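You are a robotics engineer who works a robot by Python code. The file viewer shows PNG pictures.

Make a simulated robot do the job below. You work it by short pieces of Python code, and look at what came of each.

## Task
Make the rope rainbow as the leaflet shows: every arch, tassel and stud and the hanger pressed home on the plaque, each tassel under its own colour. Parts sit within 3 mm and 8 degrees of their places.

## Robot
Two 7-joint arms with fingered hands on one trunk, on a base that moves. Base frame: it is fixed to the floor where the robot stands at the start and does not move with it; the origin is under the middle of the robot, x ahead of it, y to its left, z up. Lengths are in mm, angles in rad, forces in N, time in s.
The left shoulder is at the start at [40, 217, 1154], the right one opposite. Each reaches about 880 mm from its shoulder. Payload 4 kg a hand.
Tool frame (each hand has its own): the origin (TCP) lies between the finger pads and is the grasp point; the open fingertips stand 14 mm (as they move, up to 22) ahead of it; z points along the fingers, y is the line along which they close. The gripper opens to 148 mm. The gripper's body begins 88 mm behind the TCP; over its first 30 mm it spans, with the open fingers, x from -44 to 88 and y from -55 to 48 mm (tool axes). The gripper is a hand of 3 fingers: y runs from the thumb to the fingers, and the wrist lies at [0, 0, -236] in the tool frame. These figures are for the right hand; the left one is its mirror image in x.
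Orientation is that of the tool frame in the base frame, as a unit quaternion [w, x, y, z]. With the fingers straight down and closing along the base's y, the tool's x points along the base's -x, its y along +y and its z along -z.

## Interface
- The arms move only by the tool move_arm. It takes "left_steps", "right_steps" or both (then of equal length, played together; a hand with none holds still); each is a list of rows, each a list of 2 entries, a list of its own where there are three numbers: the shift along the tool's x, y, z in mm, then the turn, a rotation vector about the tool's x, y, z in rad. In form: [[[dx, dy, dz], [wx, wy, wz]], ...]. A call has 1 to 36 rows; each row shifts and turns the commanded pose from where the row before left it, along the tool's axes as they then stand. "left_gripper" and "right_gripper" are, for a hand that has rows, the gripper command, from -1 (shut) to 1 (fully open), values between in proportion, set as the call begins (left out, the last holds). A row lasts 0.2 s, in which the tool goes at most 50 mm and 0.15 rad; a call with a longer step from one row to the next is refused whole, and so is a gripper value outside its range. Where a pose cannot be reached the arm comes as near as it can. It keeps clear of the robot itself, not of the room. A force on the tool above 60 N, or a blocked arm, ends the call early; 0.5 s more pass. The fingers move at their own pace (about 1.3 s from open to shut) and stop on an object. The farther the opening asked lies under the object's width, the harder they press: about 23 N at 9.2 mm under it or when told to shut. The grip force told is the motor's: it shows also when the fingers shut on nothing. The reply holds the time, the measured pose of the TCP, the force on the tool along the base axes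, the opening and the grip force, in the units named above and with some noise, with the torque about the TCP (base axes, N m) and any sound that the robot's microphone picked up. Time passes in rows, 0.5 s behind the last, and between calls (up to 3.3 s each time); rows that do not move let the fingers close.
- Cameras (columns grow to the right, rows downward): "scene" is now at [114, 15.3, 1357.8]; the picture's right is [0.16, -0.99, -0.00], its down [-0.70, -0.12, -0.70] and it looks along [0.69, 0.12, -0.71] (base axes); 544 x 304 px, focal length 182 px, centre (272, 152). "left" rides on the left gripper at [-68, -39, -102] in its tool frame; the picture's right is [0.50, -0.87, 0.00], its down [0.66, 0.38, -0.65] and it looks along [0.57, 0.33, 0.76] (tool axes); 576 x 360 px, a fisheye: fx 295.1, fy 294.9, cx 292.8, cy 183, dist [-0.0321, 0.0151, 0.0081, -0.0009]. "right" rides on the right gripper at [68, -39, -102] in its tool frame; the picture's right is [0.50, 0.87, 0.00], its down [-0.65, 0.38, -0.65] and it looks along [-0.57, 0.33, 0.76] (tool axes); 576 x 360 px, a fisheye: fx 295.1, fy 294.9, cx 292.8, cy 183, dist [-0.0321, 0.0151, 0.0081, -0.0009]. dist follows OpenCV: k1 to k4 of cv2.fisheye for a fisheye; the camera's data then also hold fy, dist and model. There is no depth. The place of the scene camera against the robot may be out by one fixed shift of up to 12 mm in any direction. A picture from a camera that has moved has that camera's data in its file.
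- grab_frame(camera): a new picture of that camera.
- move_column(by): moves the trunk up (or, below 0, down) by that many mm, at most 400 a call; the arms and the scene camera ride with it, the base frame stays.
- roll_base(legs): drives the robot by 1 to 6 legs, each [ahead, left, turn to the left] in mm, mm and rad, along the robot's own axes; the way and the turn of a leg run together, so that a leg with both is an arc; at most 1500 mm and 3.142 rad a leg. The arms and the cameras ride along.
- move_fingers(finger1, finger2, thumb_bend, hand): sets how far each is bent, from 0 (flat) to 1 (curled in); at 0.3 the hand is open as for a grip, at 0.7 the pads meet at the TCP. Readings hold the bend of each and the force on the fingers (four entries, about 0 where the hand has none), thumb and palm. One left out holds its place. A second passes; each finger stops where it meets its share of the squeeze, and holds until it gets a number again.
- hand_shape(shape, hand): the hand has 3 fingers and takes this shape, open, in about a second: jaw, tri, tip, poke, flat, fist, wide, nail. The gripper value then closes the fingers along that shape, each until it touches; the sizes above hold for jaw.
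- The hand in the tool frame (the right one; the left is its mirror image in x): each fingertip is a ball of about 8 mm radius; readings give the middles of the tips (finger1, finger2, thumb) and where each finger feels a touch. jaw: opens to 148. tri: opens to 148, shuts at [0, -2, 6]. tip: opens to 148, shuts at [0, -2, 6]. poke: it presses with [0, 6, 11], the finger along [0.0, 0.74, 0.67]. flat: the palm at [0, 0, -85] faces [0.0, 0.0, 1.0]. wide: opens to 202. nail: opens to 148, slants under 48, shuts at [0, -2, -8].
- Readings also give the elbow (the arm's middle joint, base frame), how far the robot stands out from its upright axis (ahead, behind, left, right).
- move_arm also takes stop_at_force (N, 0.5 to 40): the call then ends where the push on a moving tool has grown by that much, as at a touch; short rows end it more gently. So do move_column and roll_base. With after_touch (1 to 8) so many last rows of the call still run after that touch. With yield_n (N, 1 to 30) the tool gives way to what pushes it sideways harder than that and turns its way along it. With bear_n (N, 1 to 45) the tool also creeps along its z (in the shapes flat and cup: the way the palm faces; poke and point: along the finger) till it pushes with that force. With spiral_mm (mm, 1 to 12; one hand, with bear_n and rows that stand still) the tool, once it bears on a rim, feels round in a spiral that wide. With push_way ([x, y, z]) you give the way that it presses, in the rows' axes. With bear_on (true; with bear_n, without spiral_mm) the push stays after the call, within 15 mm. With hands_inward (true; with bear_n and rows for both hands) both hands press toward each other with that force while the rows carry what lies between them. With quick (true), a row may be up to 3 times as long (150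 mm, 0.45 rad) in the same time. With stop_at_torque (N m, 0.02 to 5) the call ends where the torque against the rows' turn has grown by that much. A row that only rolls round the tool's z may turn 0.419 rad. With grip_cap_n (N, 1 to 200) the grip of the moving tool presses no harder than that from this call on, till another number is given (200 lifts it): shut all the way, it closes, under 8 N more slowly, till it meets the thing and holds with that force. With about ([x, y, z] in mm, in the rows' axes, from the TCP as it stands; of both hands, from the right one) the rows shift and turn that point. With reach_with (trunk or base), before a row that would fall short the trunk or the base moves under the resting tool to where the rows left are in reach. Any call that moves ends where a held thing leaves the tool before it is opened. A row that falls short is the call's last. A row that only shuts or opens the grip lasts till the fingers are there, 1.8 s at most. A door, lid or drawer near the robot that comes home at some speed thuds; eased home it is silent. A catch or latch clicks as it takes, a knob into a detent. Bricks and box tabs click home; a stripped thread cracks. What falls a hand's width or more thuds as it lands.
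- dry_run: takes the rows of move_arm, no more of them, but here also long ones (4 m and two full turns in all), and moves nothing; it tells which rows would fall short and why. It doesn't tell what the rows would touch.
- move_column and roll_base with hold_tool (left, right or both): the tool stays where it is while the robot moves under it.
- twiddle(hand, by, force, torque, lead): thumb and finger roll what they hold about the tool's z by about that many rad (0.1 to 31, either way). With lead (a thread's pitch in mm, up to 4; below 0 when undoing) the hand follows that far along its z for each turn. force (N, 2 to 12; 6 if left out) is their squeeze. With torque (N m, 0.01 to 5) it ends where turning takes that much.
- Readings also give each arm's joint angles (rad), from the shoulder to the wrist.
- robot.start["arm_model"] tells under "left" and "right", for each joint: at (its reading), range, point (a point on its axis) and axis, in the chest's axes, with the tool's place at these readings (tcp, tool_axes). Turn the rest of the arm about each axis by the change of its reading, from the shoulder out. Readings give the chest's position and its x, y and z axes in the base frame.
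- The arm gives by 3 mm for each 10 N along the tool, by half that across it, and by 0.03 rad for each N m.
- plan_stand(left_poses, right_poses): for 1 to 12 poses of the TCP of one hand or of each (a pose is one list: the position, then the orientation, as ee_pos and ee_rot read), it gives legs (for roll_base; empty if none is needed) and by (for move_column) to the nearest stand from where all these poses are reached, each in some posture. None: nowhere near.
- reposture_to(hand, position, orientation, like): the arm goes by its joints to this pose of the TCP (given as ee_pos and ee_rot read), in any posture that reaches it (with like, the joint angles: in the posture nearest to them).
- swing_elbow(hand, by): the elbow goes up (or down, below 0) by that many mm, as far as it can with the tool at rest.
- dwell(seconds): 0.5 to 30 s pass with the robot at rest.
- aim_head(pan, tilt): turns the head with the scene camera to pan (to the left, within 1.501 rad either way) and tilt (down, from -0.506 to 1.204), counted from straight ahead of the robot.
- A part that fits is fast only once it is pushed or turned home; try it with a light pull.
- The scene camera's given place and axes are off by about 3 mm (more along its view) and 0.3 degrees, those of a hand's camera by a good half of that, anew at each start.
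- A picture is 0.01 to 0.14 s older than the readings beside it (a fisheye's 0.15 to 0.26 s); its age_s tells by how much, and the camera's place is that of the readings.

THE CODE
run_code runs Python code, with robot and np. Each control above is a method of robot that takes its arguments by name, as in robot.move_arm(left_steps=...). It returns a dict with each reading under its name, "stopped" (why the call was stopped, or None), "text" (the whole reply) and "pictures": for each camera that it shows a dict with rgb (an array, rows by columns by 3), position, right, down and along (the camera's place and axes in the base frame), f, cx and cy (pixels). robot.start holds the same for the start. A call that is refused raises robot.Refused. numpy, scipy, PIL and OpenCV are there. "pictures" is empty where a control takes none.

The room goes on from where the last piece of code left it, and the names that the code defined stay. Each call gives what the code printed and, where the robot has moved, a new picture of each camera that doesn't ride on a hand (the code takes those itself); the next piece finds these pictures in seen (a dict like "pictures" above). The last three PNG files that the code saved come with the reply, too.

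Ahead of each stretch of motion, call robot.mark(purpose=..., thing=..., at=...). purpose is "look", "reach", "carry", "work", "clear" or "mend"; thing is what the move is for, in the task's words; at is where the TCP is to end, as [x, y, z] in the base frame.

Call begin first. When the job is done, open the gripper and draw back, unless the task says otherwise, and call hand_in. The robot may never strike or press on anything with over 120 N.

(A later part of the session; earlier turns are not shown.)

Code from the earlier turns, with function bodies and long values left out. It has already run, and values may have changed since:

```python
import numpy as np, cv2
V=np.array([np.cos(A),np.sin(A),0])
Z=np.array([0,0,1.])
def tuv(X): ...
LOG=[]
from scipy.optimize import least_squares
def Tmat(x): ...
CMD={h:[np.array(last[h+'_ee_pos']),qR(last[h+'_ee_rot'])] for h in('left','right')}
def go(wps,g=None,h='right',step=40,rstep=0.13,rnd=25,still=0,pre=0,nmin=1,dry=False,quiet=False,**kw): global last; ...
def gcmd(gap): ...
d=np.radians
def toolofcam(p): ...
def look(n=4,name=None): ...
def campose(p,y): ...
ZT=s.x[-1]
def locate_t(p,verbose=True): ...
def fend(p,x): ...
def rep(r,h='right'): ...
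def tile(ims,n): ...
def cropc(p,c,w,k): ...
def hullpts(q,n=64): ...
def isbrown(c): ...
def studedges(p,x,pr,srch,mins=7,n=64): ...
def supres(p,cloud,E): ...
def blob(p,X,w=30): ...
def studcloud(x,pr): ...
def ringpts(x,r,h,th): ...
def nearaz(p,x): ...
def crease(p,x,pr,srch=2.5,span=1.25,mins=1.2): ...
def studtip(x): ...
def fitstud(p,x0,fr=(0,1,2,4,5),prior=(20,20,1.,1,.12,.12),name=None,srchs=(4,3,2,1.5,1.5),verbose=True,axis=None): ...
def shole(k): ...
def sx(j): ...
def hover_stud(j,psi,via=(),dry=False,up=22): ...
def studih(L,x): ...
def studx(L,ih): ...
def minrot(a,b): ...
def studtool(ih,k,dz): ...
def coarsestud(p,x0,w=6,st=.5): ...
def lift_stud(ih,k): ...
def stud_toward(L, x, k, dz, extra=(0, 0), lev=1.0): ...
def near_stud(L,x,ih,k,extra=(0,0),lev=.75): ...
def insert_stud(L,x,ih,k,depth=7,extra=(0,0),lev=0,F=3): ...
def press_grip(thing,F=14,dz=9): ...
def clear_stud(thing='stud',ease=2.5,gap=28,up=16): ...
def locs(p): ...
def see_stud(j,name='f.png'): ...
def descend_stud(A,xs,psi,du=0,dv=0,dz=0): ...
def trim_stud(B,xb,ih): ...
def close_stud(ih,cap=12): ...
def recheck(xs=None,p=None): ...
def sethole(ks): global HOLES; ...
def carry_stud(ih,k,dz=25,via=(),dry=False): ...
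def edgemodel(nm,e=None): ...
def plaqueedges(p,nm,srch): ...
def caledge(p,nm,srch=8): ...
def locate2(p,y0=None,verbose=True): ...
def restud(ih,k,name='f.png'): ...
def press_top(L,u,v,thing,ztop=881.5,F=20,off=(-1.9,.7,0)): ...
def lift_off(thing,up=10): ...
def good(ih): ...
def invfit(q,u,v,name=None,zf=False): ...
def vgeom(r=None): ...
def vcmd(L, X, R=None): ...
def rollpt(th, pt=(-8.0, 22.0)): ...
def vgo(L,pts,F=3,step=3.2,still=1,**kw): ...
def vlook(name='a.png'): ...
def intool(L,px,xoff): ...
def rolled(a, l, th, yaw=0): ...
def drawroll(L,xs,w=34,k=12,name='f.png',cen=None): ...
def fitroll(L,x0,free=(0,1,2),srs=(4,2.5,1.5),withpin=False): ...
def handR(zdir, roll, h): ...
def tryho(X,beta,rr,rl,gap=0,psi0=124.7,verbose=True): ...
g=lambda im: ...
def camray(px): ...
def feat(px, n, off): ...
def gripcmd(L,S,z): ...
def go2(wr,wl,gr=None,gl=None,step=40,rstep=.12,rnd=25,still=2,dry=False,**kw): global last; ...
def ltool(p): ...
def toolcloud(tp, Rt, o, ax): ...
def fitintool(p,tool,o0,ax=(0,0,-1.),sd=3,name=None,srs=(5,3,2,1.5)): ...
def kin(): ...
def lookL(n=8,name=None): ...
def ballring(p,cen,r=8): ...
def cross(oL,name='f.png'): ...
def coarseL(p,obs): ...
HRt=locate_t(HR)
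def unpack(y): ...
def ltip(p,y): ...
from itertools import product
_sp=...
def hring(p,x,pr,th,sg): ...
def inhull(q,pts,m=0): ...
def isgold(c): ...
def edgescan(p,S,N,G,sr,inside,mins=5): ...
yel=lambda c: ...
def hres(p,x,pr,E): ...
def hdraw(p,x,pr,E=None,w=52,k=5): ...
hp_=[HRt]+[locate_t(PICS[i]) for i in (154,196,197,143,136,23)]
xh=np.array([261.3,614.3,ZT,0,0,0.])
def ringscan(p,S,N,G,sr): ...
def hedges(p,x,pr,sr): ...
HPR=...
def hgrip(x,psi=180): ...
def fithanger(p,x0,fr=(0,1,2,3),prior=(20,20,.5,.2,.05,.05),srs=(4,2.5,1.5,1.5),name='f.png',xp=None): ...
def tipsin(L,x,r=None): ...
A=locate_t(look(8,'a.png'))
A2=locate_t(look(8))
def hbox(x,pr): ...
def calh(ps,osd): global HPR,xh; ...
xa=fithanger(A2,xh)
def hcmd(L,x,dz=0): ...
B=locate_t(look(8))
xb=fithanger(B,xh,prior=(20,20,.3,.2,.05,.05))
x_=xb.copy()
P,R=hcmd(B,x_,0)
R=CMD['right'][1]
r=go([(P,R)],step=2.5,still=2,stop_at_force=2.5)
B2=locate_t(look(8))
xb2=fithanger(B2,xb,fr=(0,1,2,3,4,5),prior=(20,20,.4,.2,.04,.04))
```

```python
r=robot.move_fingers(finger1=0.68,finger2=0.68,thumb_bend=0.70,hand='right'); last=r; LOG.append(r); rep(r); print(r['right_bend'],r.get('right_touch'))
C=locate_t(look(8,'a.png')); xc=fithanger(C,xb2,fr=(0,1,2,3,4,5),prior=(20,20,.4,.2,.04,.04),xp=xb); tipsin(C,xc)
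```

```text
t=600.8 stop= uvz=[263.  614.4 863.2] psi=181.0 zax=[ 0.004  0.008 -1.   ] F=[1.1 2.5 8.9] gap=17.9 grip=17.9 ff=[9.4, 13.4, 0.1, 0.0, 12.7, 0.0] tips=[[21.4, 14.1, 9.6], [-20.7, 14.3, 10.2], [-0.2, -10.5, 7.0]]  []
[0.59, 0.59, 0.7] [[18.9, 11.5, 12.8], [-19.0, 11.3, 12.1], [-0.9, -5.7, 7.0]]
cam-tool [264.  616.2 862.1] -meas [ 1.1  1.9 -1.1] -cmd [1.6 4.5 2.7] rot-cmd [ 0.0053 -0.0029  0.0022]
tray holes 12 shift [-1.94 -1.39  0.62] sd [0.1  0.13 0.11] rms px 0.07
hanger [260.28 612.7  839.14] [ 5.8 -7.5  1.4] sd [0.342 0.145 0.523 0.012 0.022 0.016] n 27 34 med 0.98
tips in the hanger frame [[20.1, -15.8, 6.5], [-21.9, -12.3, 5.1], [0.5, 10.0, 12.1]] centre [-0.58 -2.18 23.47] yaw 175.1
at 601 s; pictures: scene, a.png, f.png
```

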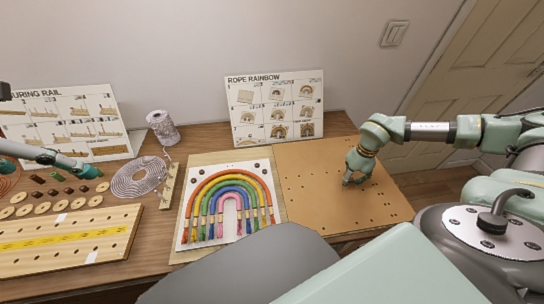

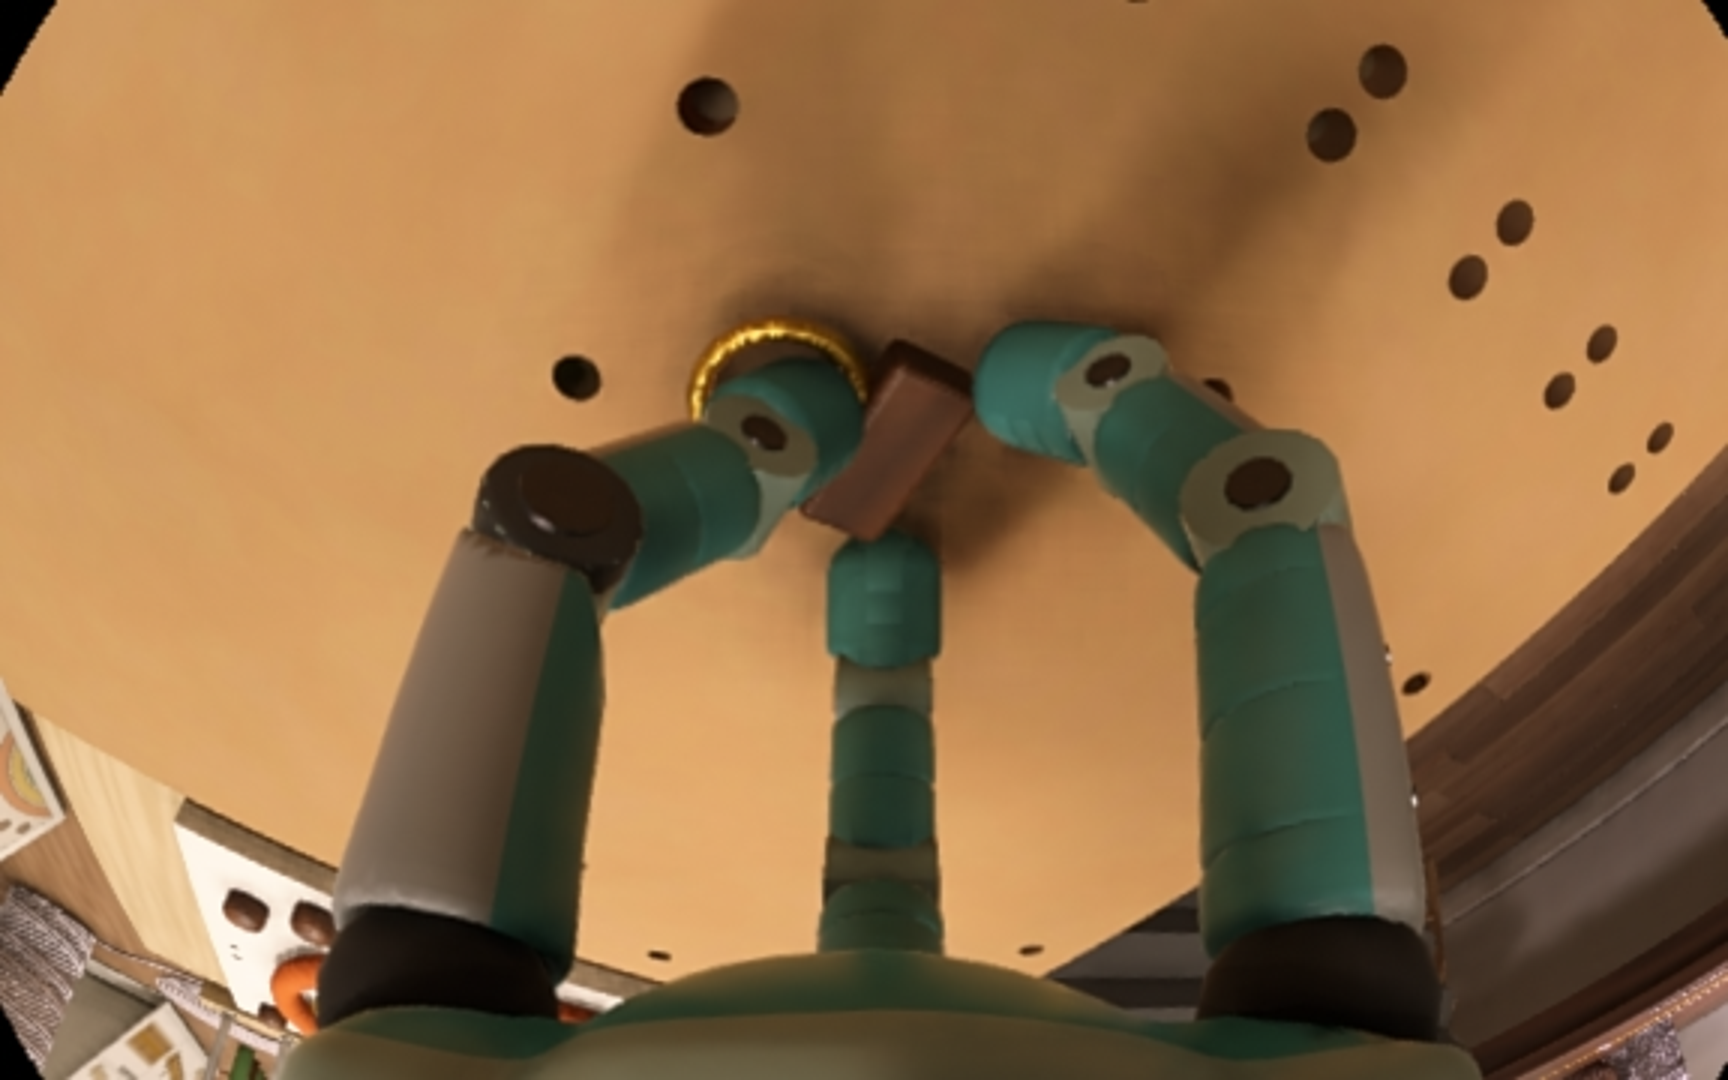

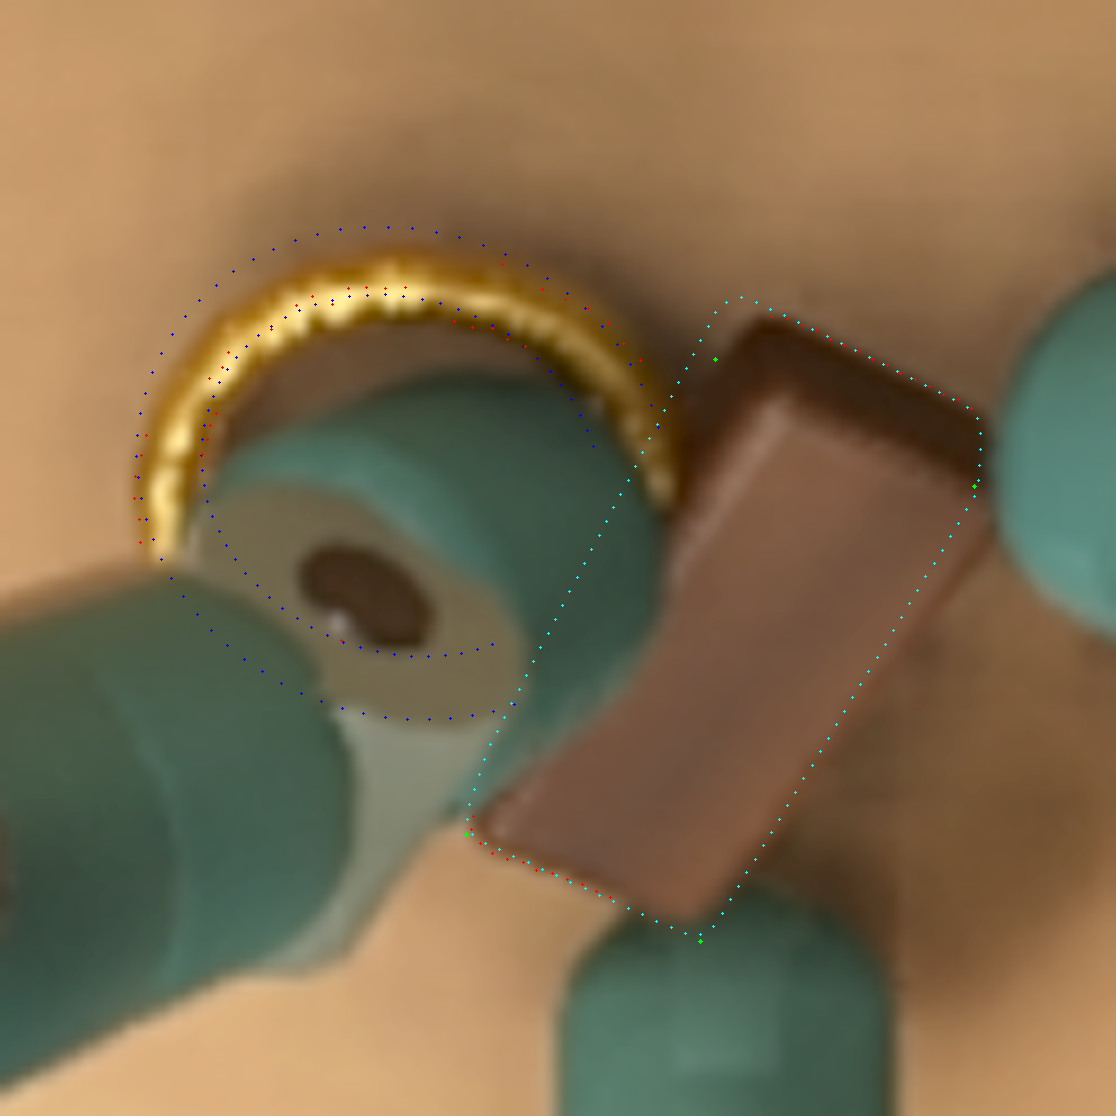

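```python
C=locate_t(look(12)); best=None
for pit in (4,9,14):
    x0=np.array([260.9,613.6,ZT+8*np.sin(d(pit)),d(.5),d(pit),0])
    xc=fithanger(C,x0,fr=(0,1,2,3,4,5),prior=(3,3,.6,.1,.1,.04),srs=(3,2.5,1.5,1.5),name='f%d.png'%pit); tipsin(C,xc)
r=robot.dwell(seconds=0.5) if False else None
print(last['text'])
```

```text
cam-tool [264.  616.2 862.1] -meas [ 1.1  1.9 -1.1] -cmd [1.6 4.5 2.7] rot-cmd [ 0.0053 -0.0029  0.0022]
tray holes 12 shift [-1.95 -1.39  0.62] sd [0.1  0.13 0.11] rms px 0.07
hanger [260.7  613.01 839.68] [ 1.6  3.9 -0.6] sd [0.192 0.093 0.296 0.004 0.008 0.009] n 40 50 med 0.59
tips in the hanger frame [[20.9, -13.1, 8.1], [-21.2, -12.8, 7.7], [-0.4, 11.9, 9.3]] centre [-0.25  2.18 22.92] yaw 179.3
hanger [260.66 613.11 839.58] [ 1.2  4.5 -0.7] sd [0.184 0.09  0.283 0.004 0.007 0.009] n 40 51 med 0.65
tips in the hanger frame [[21.1, -13.0, 8.3], [-21.0, -13.0, 8.0], [-0.4, 11.9, 9.3]] centre [-0.17  2.3  23.01] yaw 179.7
hanger [260.66 613.13 839.6 ] [ 0.8  4.5 -0.9] sd [0.242 0.092 0.369 0.004 0.008 0.011] n 40 50 med 0.58
tips in the hanger frame [[21.2, -12.9, 8.2], [-20.9, -13.2, 8.1], [-0.5, 11.8, 9.3]] centre [-0.1   2.29 23.  ] yaw 180.1
clock: 600.8
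left_ee_pos: [316.8, 556.7, 1192.1]
left_ee_rot: [-0.001, -0.299, 0.954, -0.002]
left_contact_force: [-0.8, 0.3, 0.6]
left_mean force: [-0.03, 0.02, -0.24]
left_moment: [0.01, 0.0, -0.02]
left_finger_gap: 146.5
left_grip_force: 0.0
left_shape: jaw
left_bend: [0.3, 0.3, 0.31]
left_finger forces: [0.1, 0.0, 0.0, 0.1, 0.0, 0.1]
left_fingertips: [[-71.2, 41.5, 6.6], [70.9, 41.5, 6.1], [0.4, -81.3, 4.5]]
left_joint angles: [2.012, 0.901, -1.477, 2.073, -1.934, 2.279, -1.15]
left_elbow: [86.7, 692.9, 1348.7]
right_ee_pos: [665.3, -63.0, 863.2]
right_ee_rot: [-0.002, 0.813, -0.583, 0.004]
right_contact_force: [2.7, -0.3, 8.9]
right_mean force: [0.75, -0.11, 4.32]
right_moment: [-0.02, 0.05, 0.02]
right_finger_gap: 17.9
right_grip_force: 17.9
right_shape: fingers
right_bend: [0.59, 0.59, 0.7]
right_finger forces: [9.4, 13.4, 0.1, 0.0, 12.7, 0.0]
right_fingertips: [[21.4, 14.1, 9.6], [-20.7, 14.3, 10.2], [-0.2, -10.5, 7.0]]
right_touch: [[18.9, 11.5, 12.8], [-19.0, 11.3, 12.1], [-0.9, -5.7, 7.0]]
right_joint angles: [1.037, 1.515, -1.513, 2.046, -2.231, 1.374, 0.475]
right_elbow: [538.2, -286.0, 1216.7]
trunk travel left (down, up): [-411.0, 95.0]
robot x, y, heading: [141.1, 141.5, 0.599]
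stands out: [475.0, 276.0, 550.0, 646.0]
chest position: [144.0, 145.8, 1240.3]
chest axes: [[0.8242, 0.5663, -0.003], [-0.5663, 0.8242, 0.0003], [0.0026, 0.0014, 1.0]]
head pan, tilt: [-0.45, 0.848]
at 601 s; pictures: f4.png, f9.png, f14.png
```

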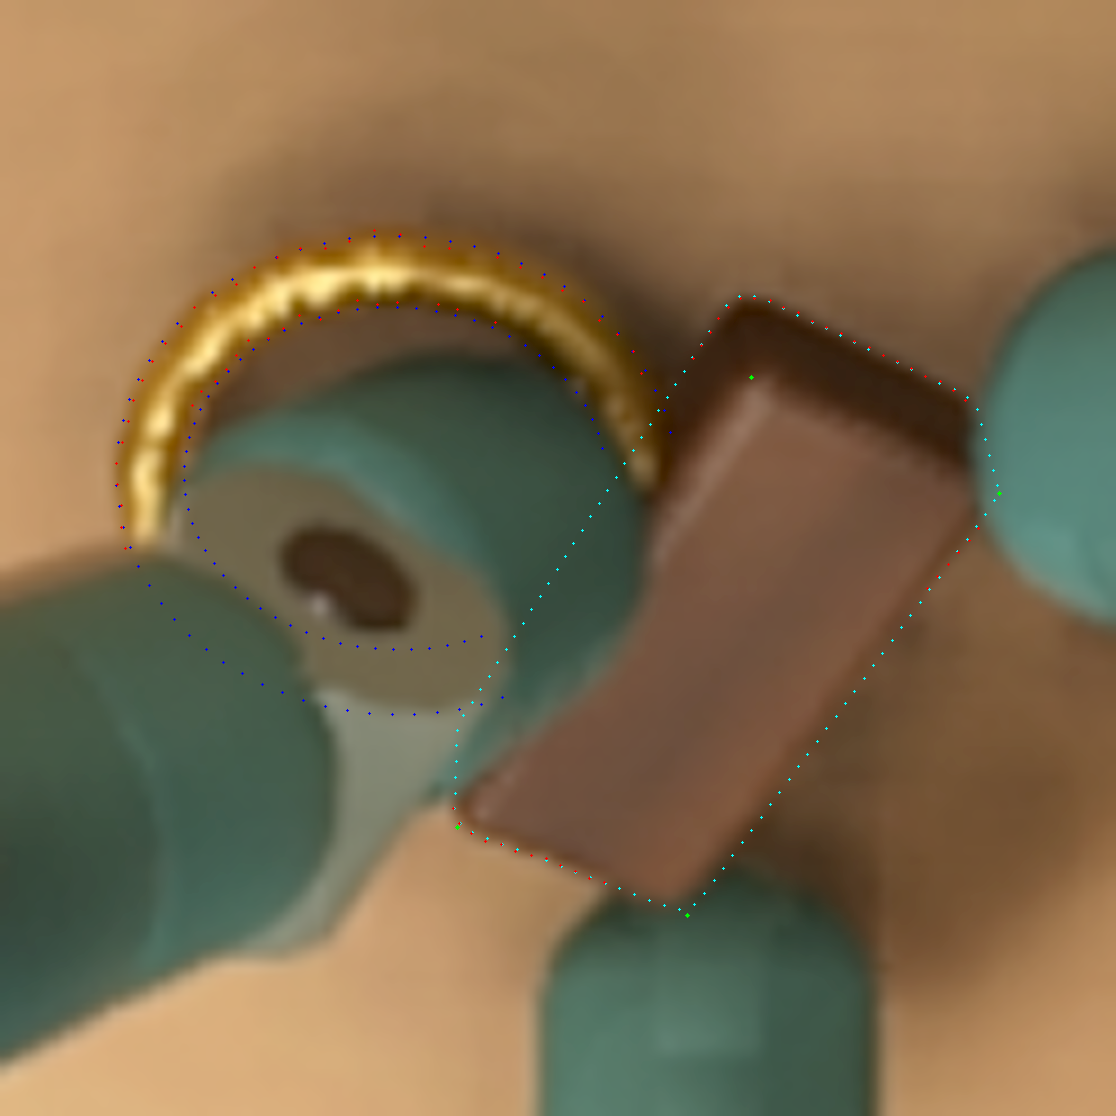

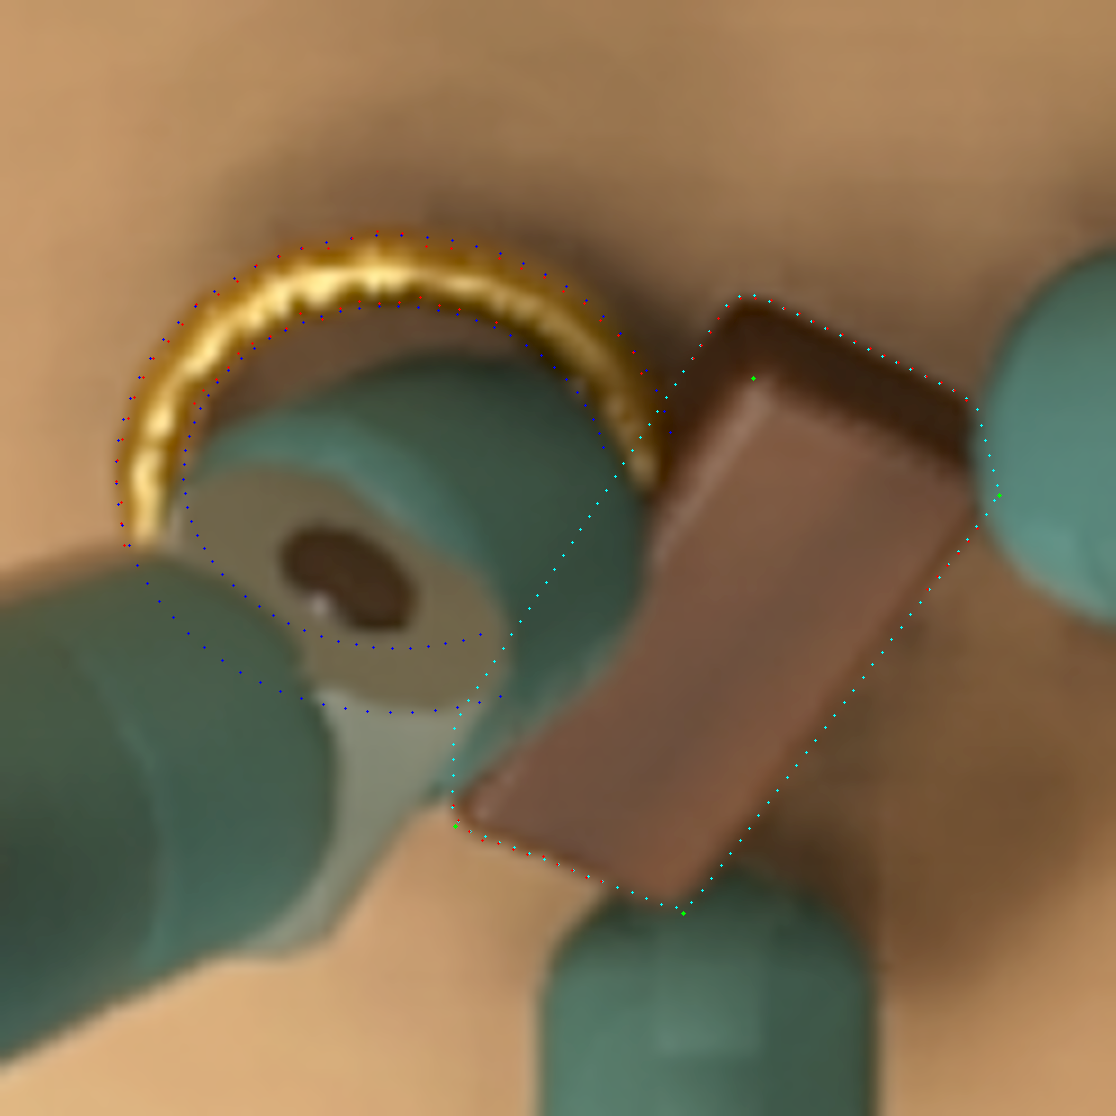

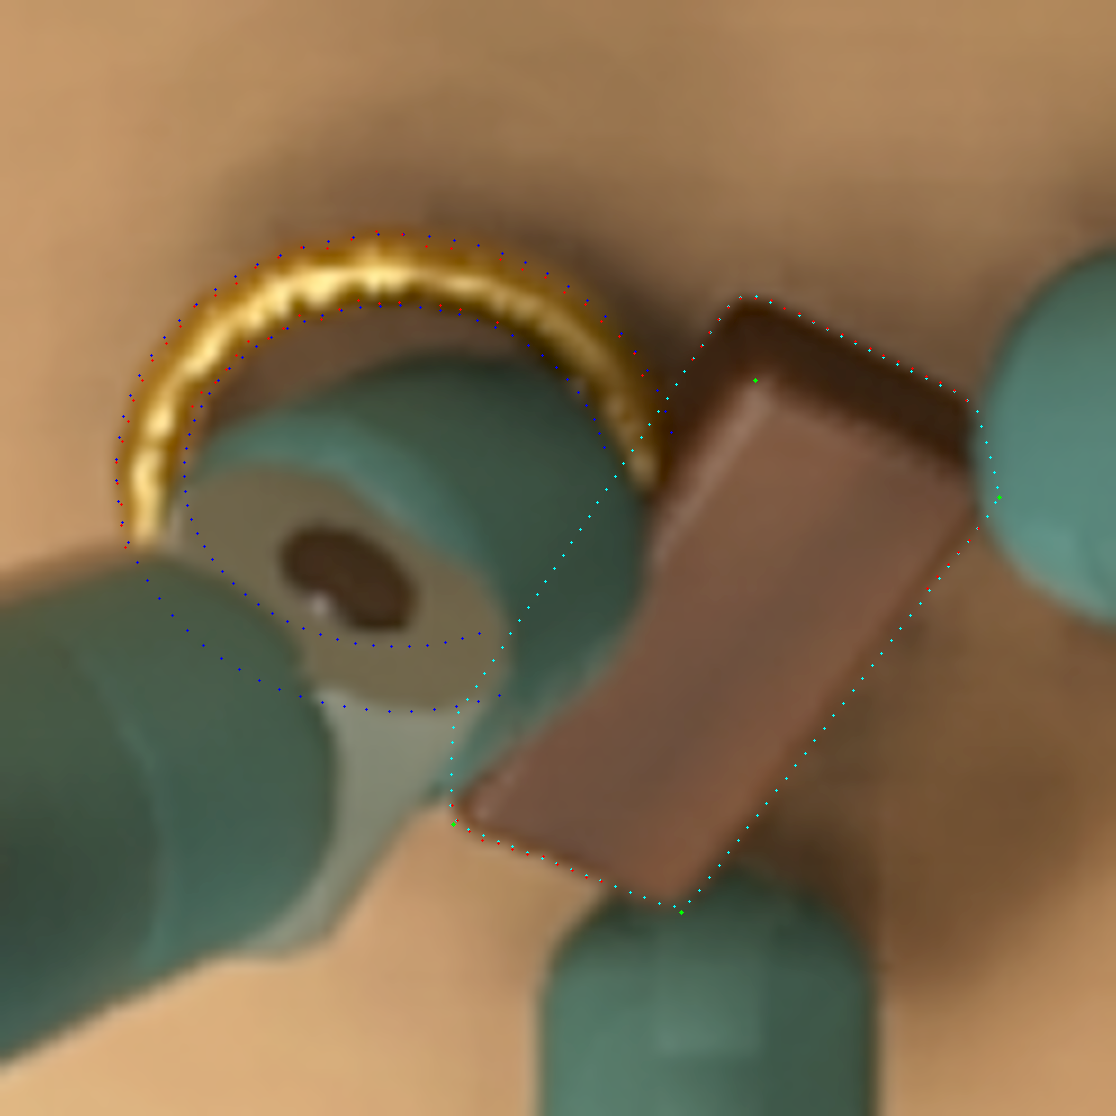

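```python
robot.mark(purpose='mend',thing='hanger',at=CMD['right'][0].tolist())
r=go([tuple(CMD['right'])],g=-1,grip_cap_n=14,still=4); print(r['right_bend'],r.get('right_touch'),r['right_shape'])
C=locate_t(look(12,'a.png')); x0=np.array([260.8,613.6,ZT+.4,d(.5),d(2.5),0])
xc=fithanger(C,x0,fr=(0,1,2,3,4,5),prior=(3,3,.6,.1,.1,.04),srs=(3,2.5,1.5,1.5)); tipsin(C,xc)
```

```text
t=602.6 stop= uvz=[263.8 611.9 859.7] psi=180.8 zax=[ 0.006  0.002 -1.   ] F=[ 3.1 -1.   6.2] gap=7.7 grip=14.3 ff=[17.0, 12.5, 0.0, 0.1, 24.3, 0.1] tips=[[16.7, 11.5, 7.8], [-7.3, 10.4, 4.8], [-0.3, -13.7, 8.0]]  []
[0.63, 0.69, 0.69] [[14.2, 8.3, 8.5], [-5.2, 5.6, 10.3], [-0.1, -9.6, 9.0]] jaw
cam-tool [264.  612.5 859.9] -meas [0.1 0.7 0.2] -cmd [1.6 0.9 0.5] rot-cmd [ 0.0015 -0.0047 -0.0016]
tray holes 12 shift [-0.68  0.6   0.91] sd [0.09 0.12 0.11] rms px 0.07
hanger [260.69 613.55 841.03] [-0.9 -5.7 -2.5] sd [0.237 0.08  0.363 0.004 0.01  0.011] n 41 51 med 0.82
tips in the hanger frame [[18.0, -13.3, 4.1], [-5.8, -13.2, 8.0], [0.4, 11.3, 7.0]] centre [ 1.58 -3.72 19.52] yaw 181.7
at 603 s; pictures: scene, a.png, f.png
```

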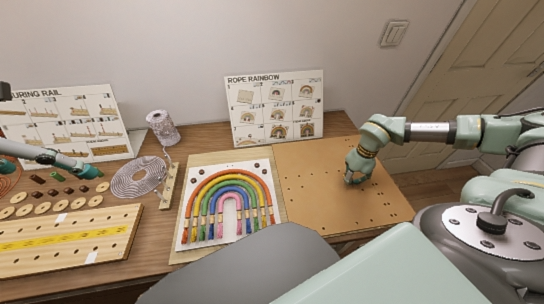

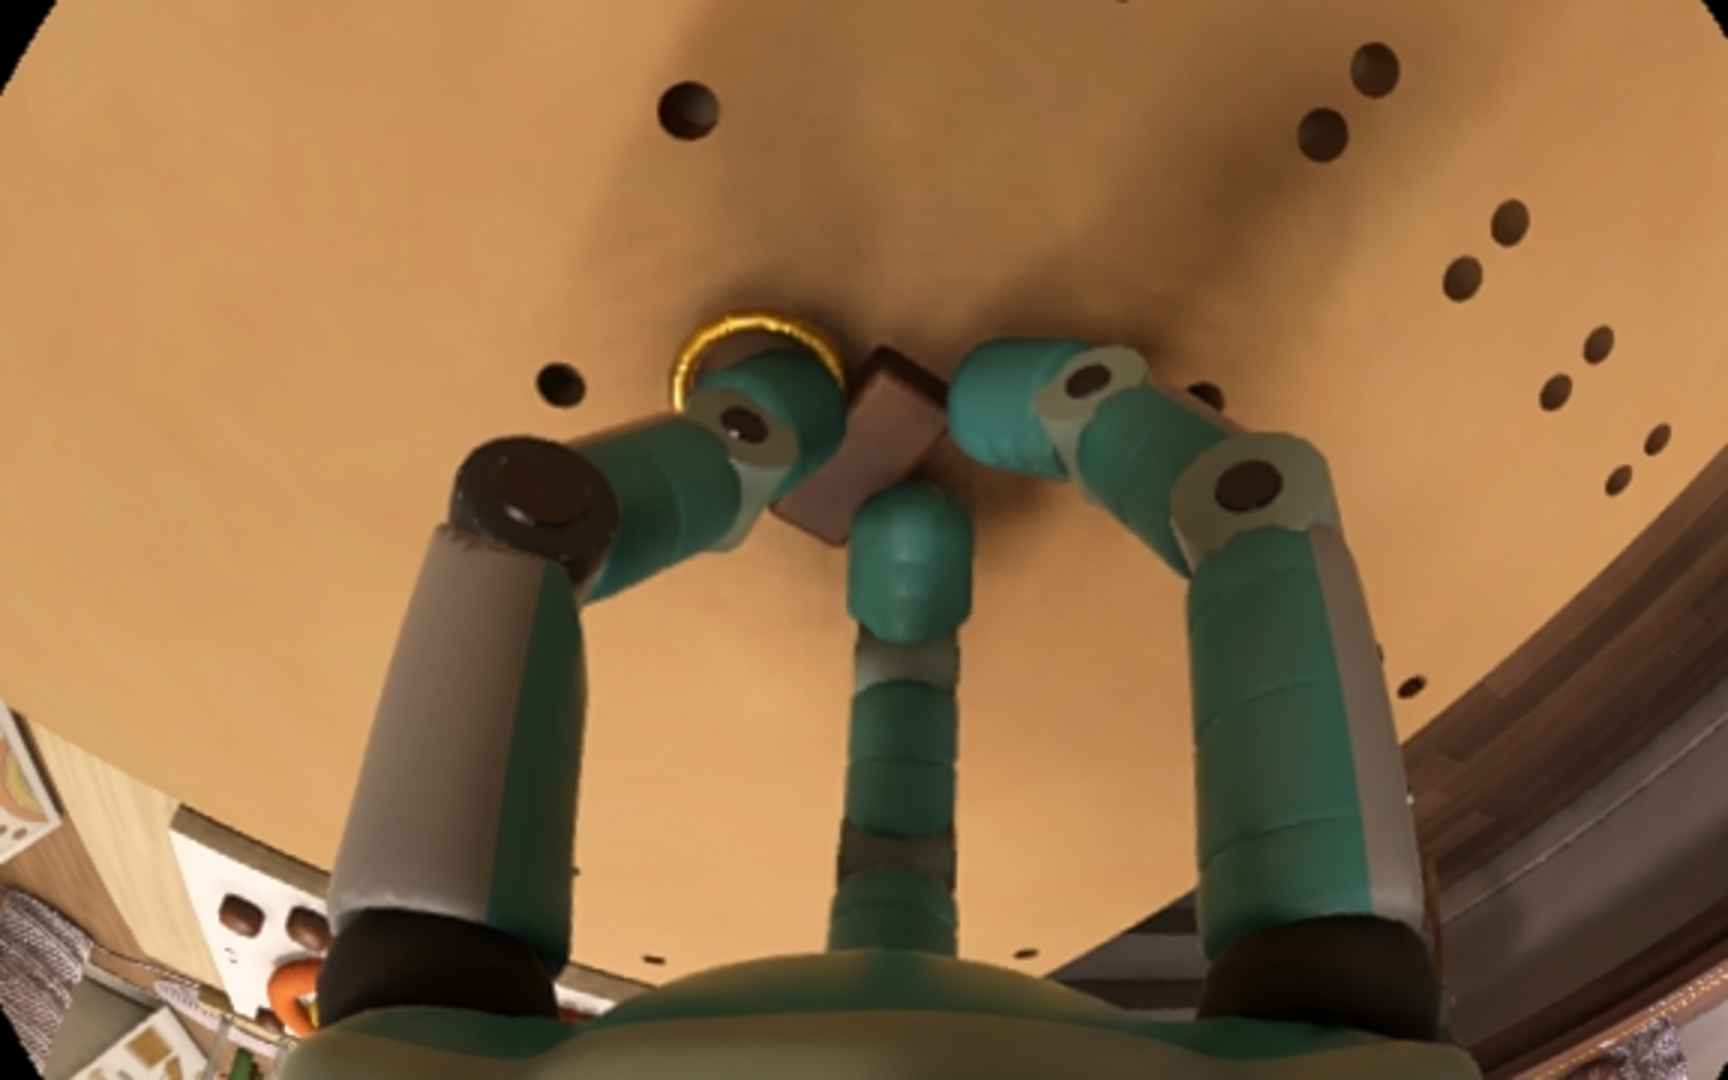

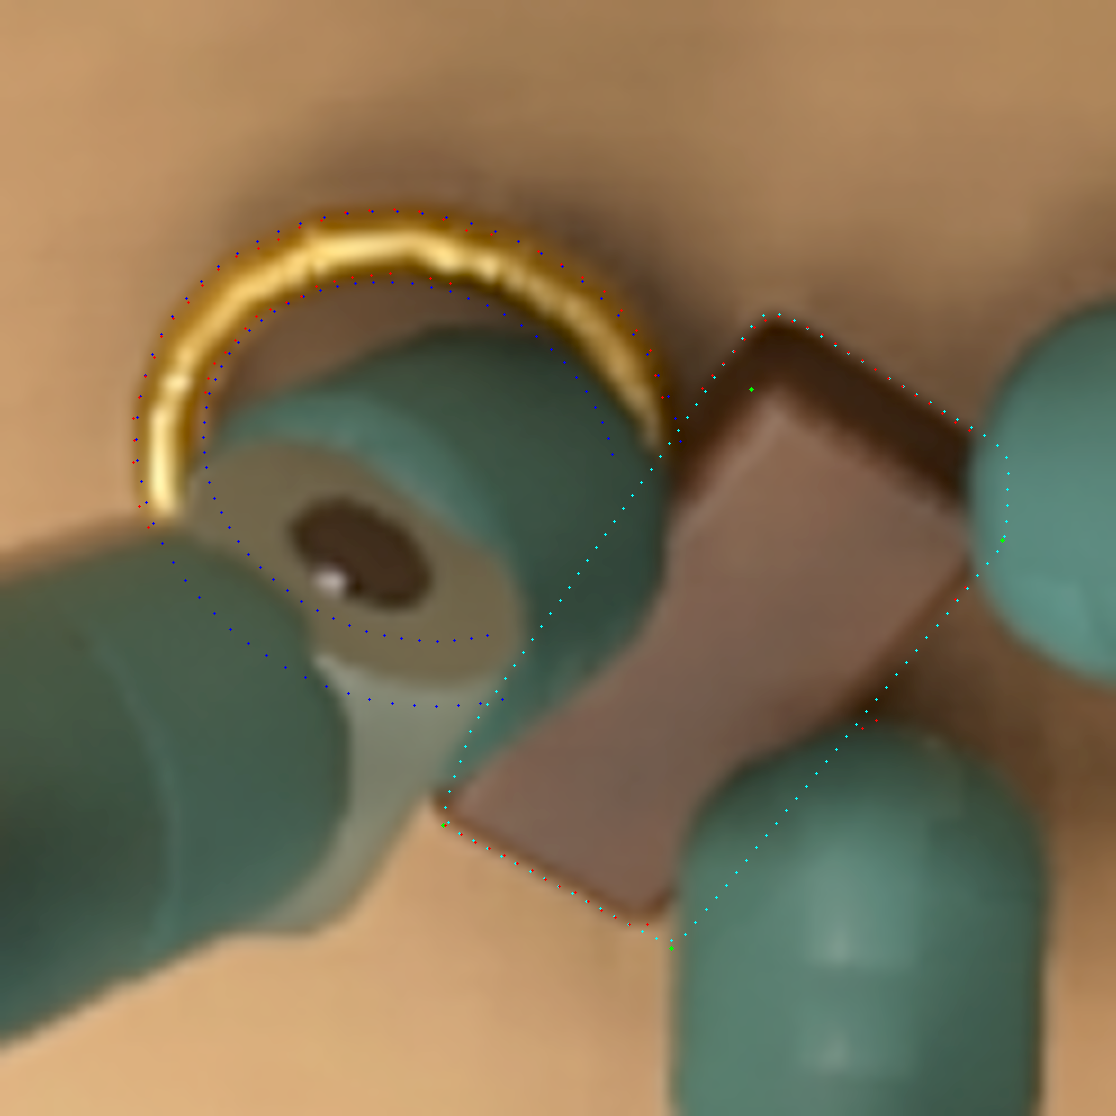

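```python
c,Rc=CMD['right']; robot.mark(purpose='mend',thing='hanger',at=(c+V*4).tolist())
r=go([(c-V*3+Z*1.5,Rc),(c-V*3+Z*11,Rc)],g=gcmd(33),pre=1,step=4,rnd=1)
r=robot.move_fingers(finger1=0.575,finger2=0.575,thumb_bend=0.655,hand='right'); last=r; LOG.append(r); rep(r); print(r['right_bend'])
B=locate_t(look(8,'a.png')); xb=fithanger(B,xh,prior=(20,20,.3,.2,.05,.05)); tipsin(B,xb)
```

```text
t=605.8 stop= uvz=[263.2 608.5 869.1] psi=180.8 zax=[ 0.006  0.002 -1.   ] F=[ 0.1  0.4 -0.5] gap=32.5 grip=0.0 ff=[0.0, 0.0, 0.0, 0.1, 0.0, 0.0] tips=[[20.6, 12.9, 6.1], [-21.0, 12.1, 6.2], [-0.8, -24.6, 5.3]]  []
t=606.7 stop= uvz=[263.1 608.6 869.2] psi=180.9 zax=[ 0.005  0.004 -1.   ] F=[ 0.2 -1.2 -0.4] gap=27.3 grip=0.0 ff=[0.0, 0.1, 0.0, 0.0, 0.0, 0.1] tips=[[26.9, 15.9, 5.9], [-26.7, 15.6, 5.9], [0.4, -16.4, 5.2]]  []
[0.57, 0.57, 0.64]
cam-tool [263.5 609.7 868.8] -meas [ 0.4  1.  -0.4] -cmd [ 1.1  1.  -1.6] rot-cmd [ 0.0004 -0.0022  0.0004]
tray holes 12 shift [-0.64  0.28  0.77] sd [0.11 0.11 0.1 ] rms px 0.06
hanger [259.53 615.16 838.72] [-5.7  0.   0. ] sd [0.087 0.043 0.156 0.003] n 69 76 med 0.53
tips in the hanger frame [[30.8, -19.0, 19.0], [-22.5, -24.8, 18.7], [0.8, 10.1, 19.6]] centre [ 2.18 -6.29 30.81] yaw 186.6
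at 607 s; pictures: scene, a.png, f.png
```

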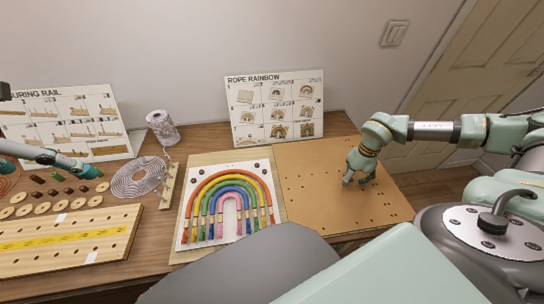

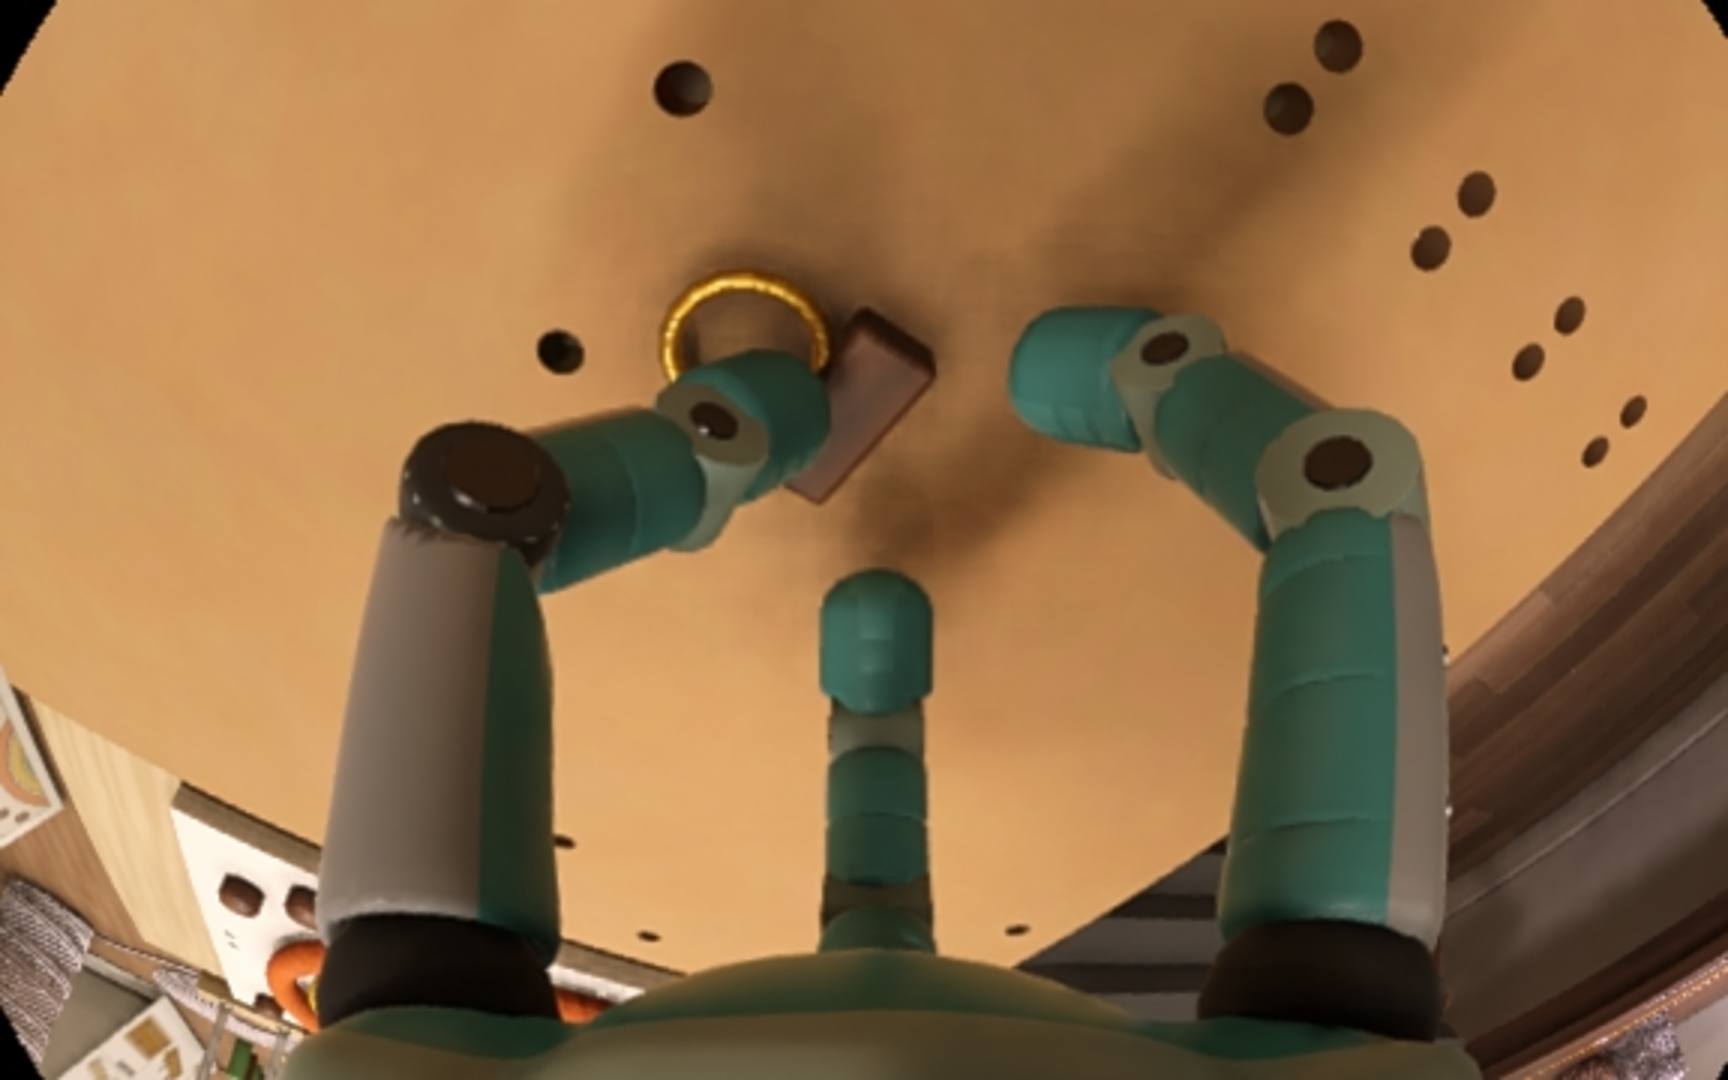

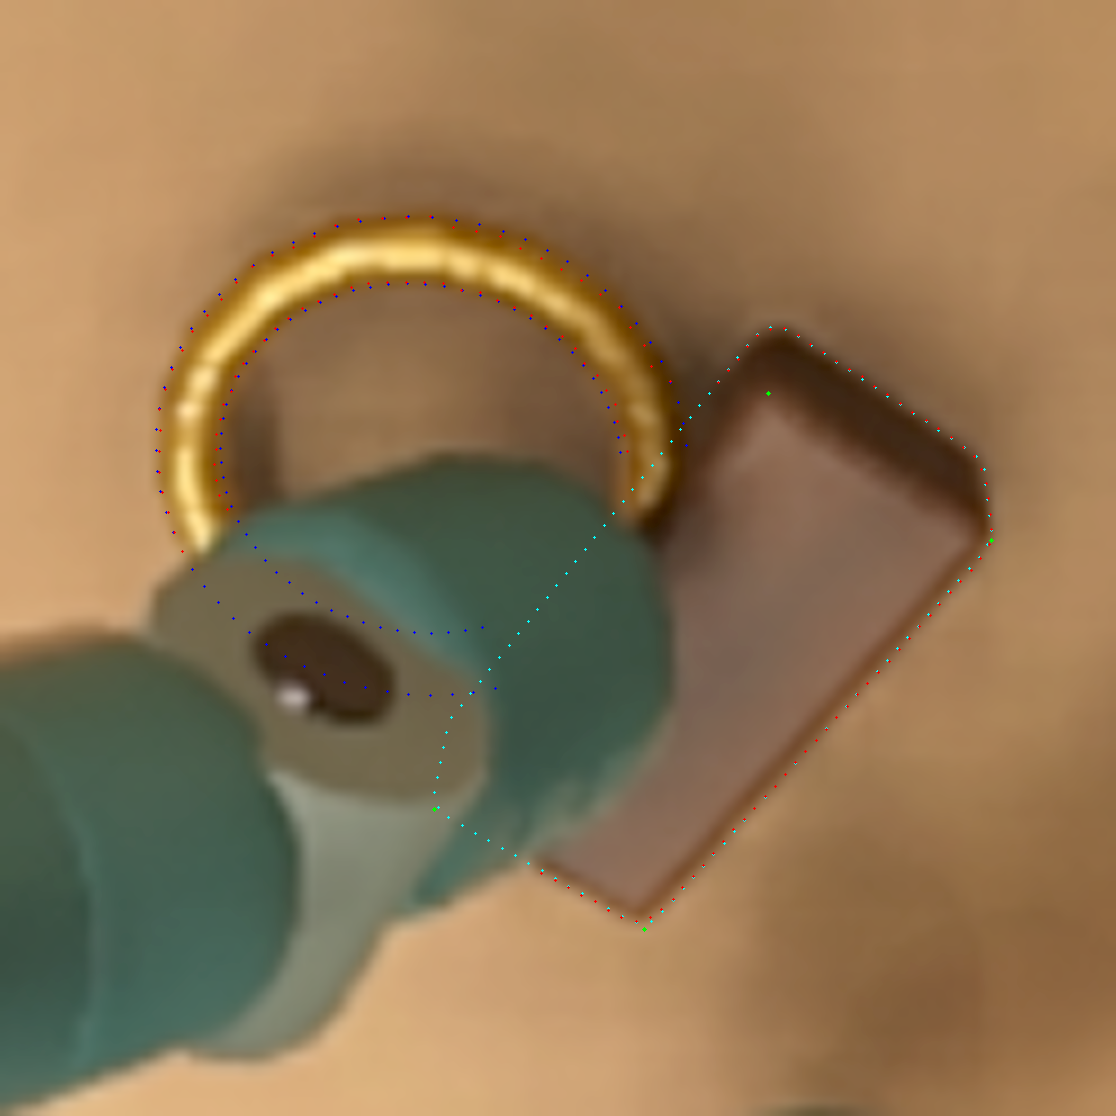

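```python
HC=np.array([0,1.8,20.2]); x_=xb.copy(); x_[2]=ZT
P,R=hcmd(B,x_,4.5); c,Rc=CMD['right']
r=go([(np.r_[P[:2],c[2]-.5],R),(P,R)],step=4,rnd=2,still=2,stop_at_force=2.5)
if r['stopped']: CMD['right'][1]=R
B=locate_t(look(8)); xb=fithanger(B,xb,prior=(20,20,.3,.2,.05,.05)); tipsin(B,xb); print(r.get('right_touch'))
x_=xb.copy(); x_[2]=ZT; P,R=hcmd(B,x_,0); e=tuv(P-CMD['right'][0]); print(e.round(2))
if np.linalg.norm(e[:2])<2.5 and not r['stopped']:
    R=CMD['right'][1]; r=go([(P+Z*(-e[2]*.6),R),(P,R)],step=2.5,rnd=.5,still=2,stop_at_force=2.5)
    if r['stopped']: CMD['right'][1]=R
    B2=locate_t(look(8)); xb2=fithanger(B2,xb,prior=(20,20,.3,.2,.04,.04)); tipsin(B2,xb2); print(r.get('right_touch'))
```

```text
t=608.3 stop= uvz=[261.5 617.1 863.5] psi=174.4 zax=[-0.003 -0.002 -1.   ] F=[-0.4  0.1  0.2] gap=28.0 grip=0.1 ff=[0.0, 0.0, 0.0, 0.0, 0.0, 0.0] tips=[[27.8, 15.9, 6.0], [-26.7, 15.6, 5.9], [0.4, -16.4, 5.2]]  []
cam-tool [262.9 616.6 863.1] -meas [ 1.4 -0.6 -0.4] -cmd [ 1.8 -0.2 -1.1] rot-cmd [-0.0015 -0.0005  0.0022]
tray holes 11 shift [-0.8   1.06  0.34] sd [0.11 0.17 0.23] rms px 0.04
hanger [259.37 615.07 838.45] [-6.4  0.   0. ] sd [0.126 0.061 0.216 0.003] n 44 44 med 0.68
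tips in the hanger frame [[28.5, -14.0, 13.0], [-26.0, -14.4, 13.3], [0.7, 17.9, 13.8]] centre [ 0.54  1.57 25.06] yaw 180.8
None
[-0.5   0.26 -4.67]
t=609.5 stop= uvz=[261.5 617.8 859.5] psi=174.4 zax=[-0.004 -0.001 -1.   ] F=[ 0.5 -0.1 -1.2] gap=28.0 grip=0.0 ff=[0.0, 0.0, 0.0, 0.0, 0.0, 0.1] tips=[[27.8, 15.9, 6.0], [-26.7, 15.6, 5.9], [0.4, -16.4, 5.2]]  []
cam-tool [263.1 618.8 858.3] -meas [ 1.6  1.  -1.2] -cmd [ 2.4  1.8 -1.3] rot-cmd [-0.0018 -0.0005  0.0021]
tray holes 11 shift [-1.28 -0.71  0.84] sd [0.11 0.09 0.11] rms px 0.06
hanger [259.32 615.04 838.46] [-6.1  0.   0. ] sd [0.118 0.064 0.194 0.003] n 47 28 med 0.68
tips in the hanger frame [[28.2, -13.7, 8.6], [-26.3, -13.8, 8.9], [0.5, 18.4, 9.4]] centre [ 0.27  2.03 20.66] yaw 180.5
None
at 610 s; pictures: scene, f.png
```

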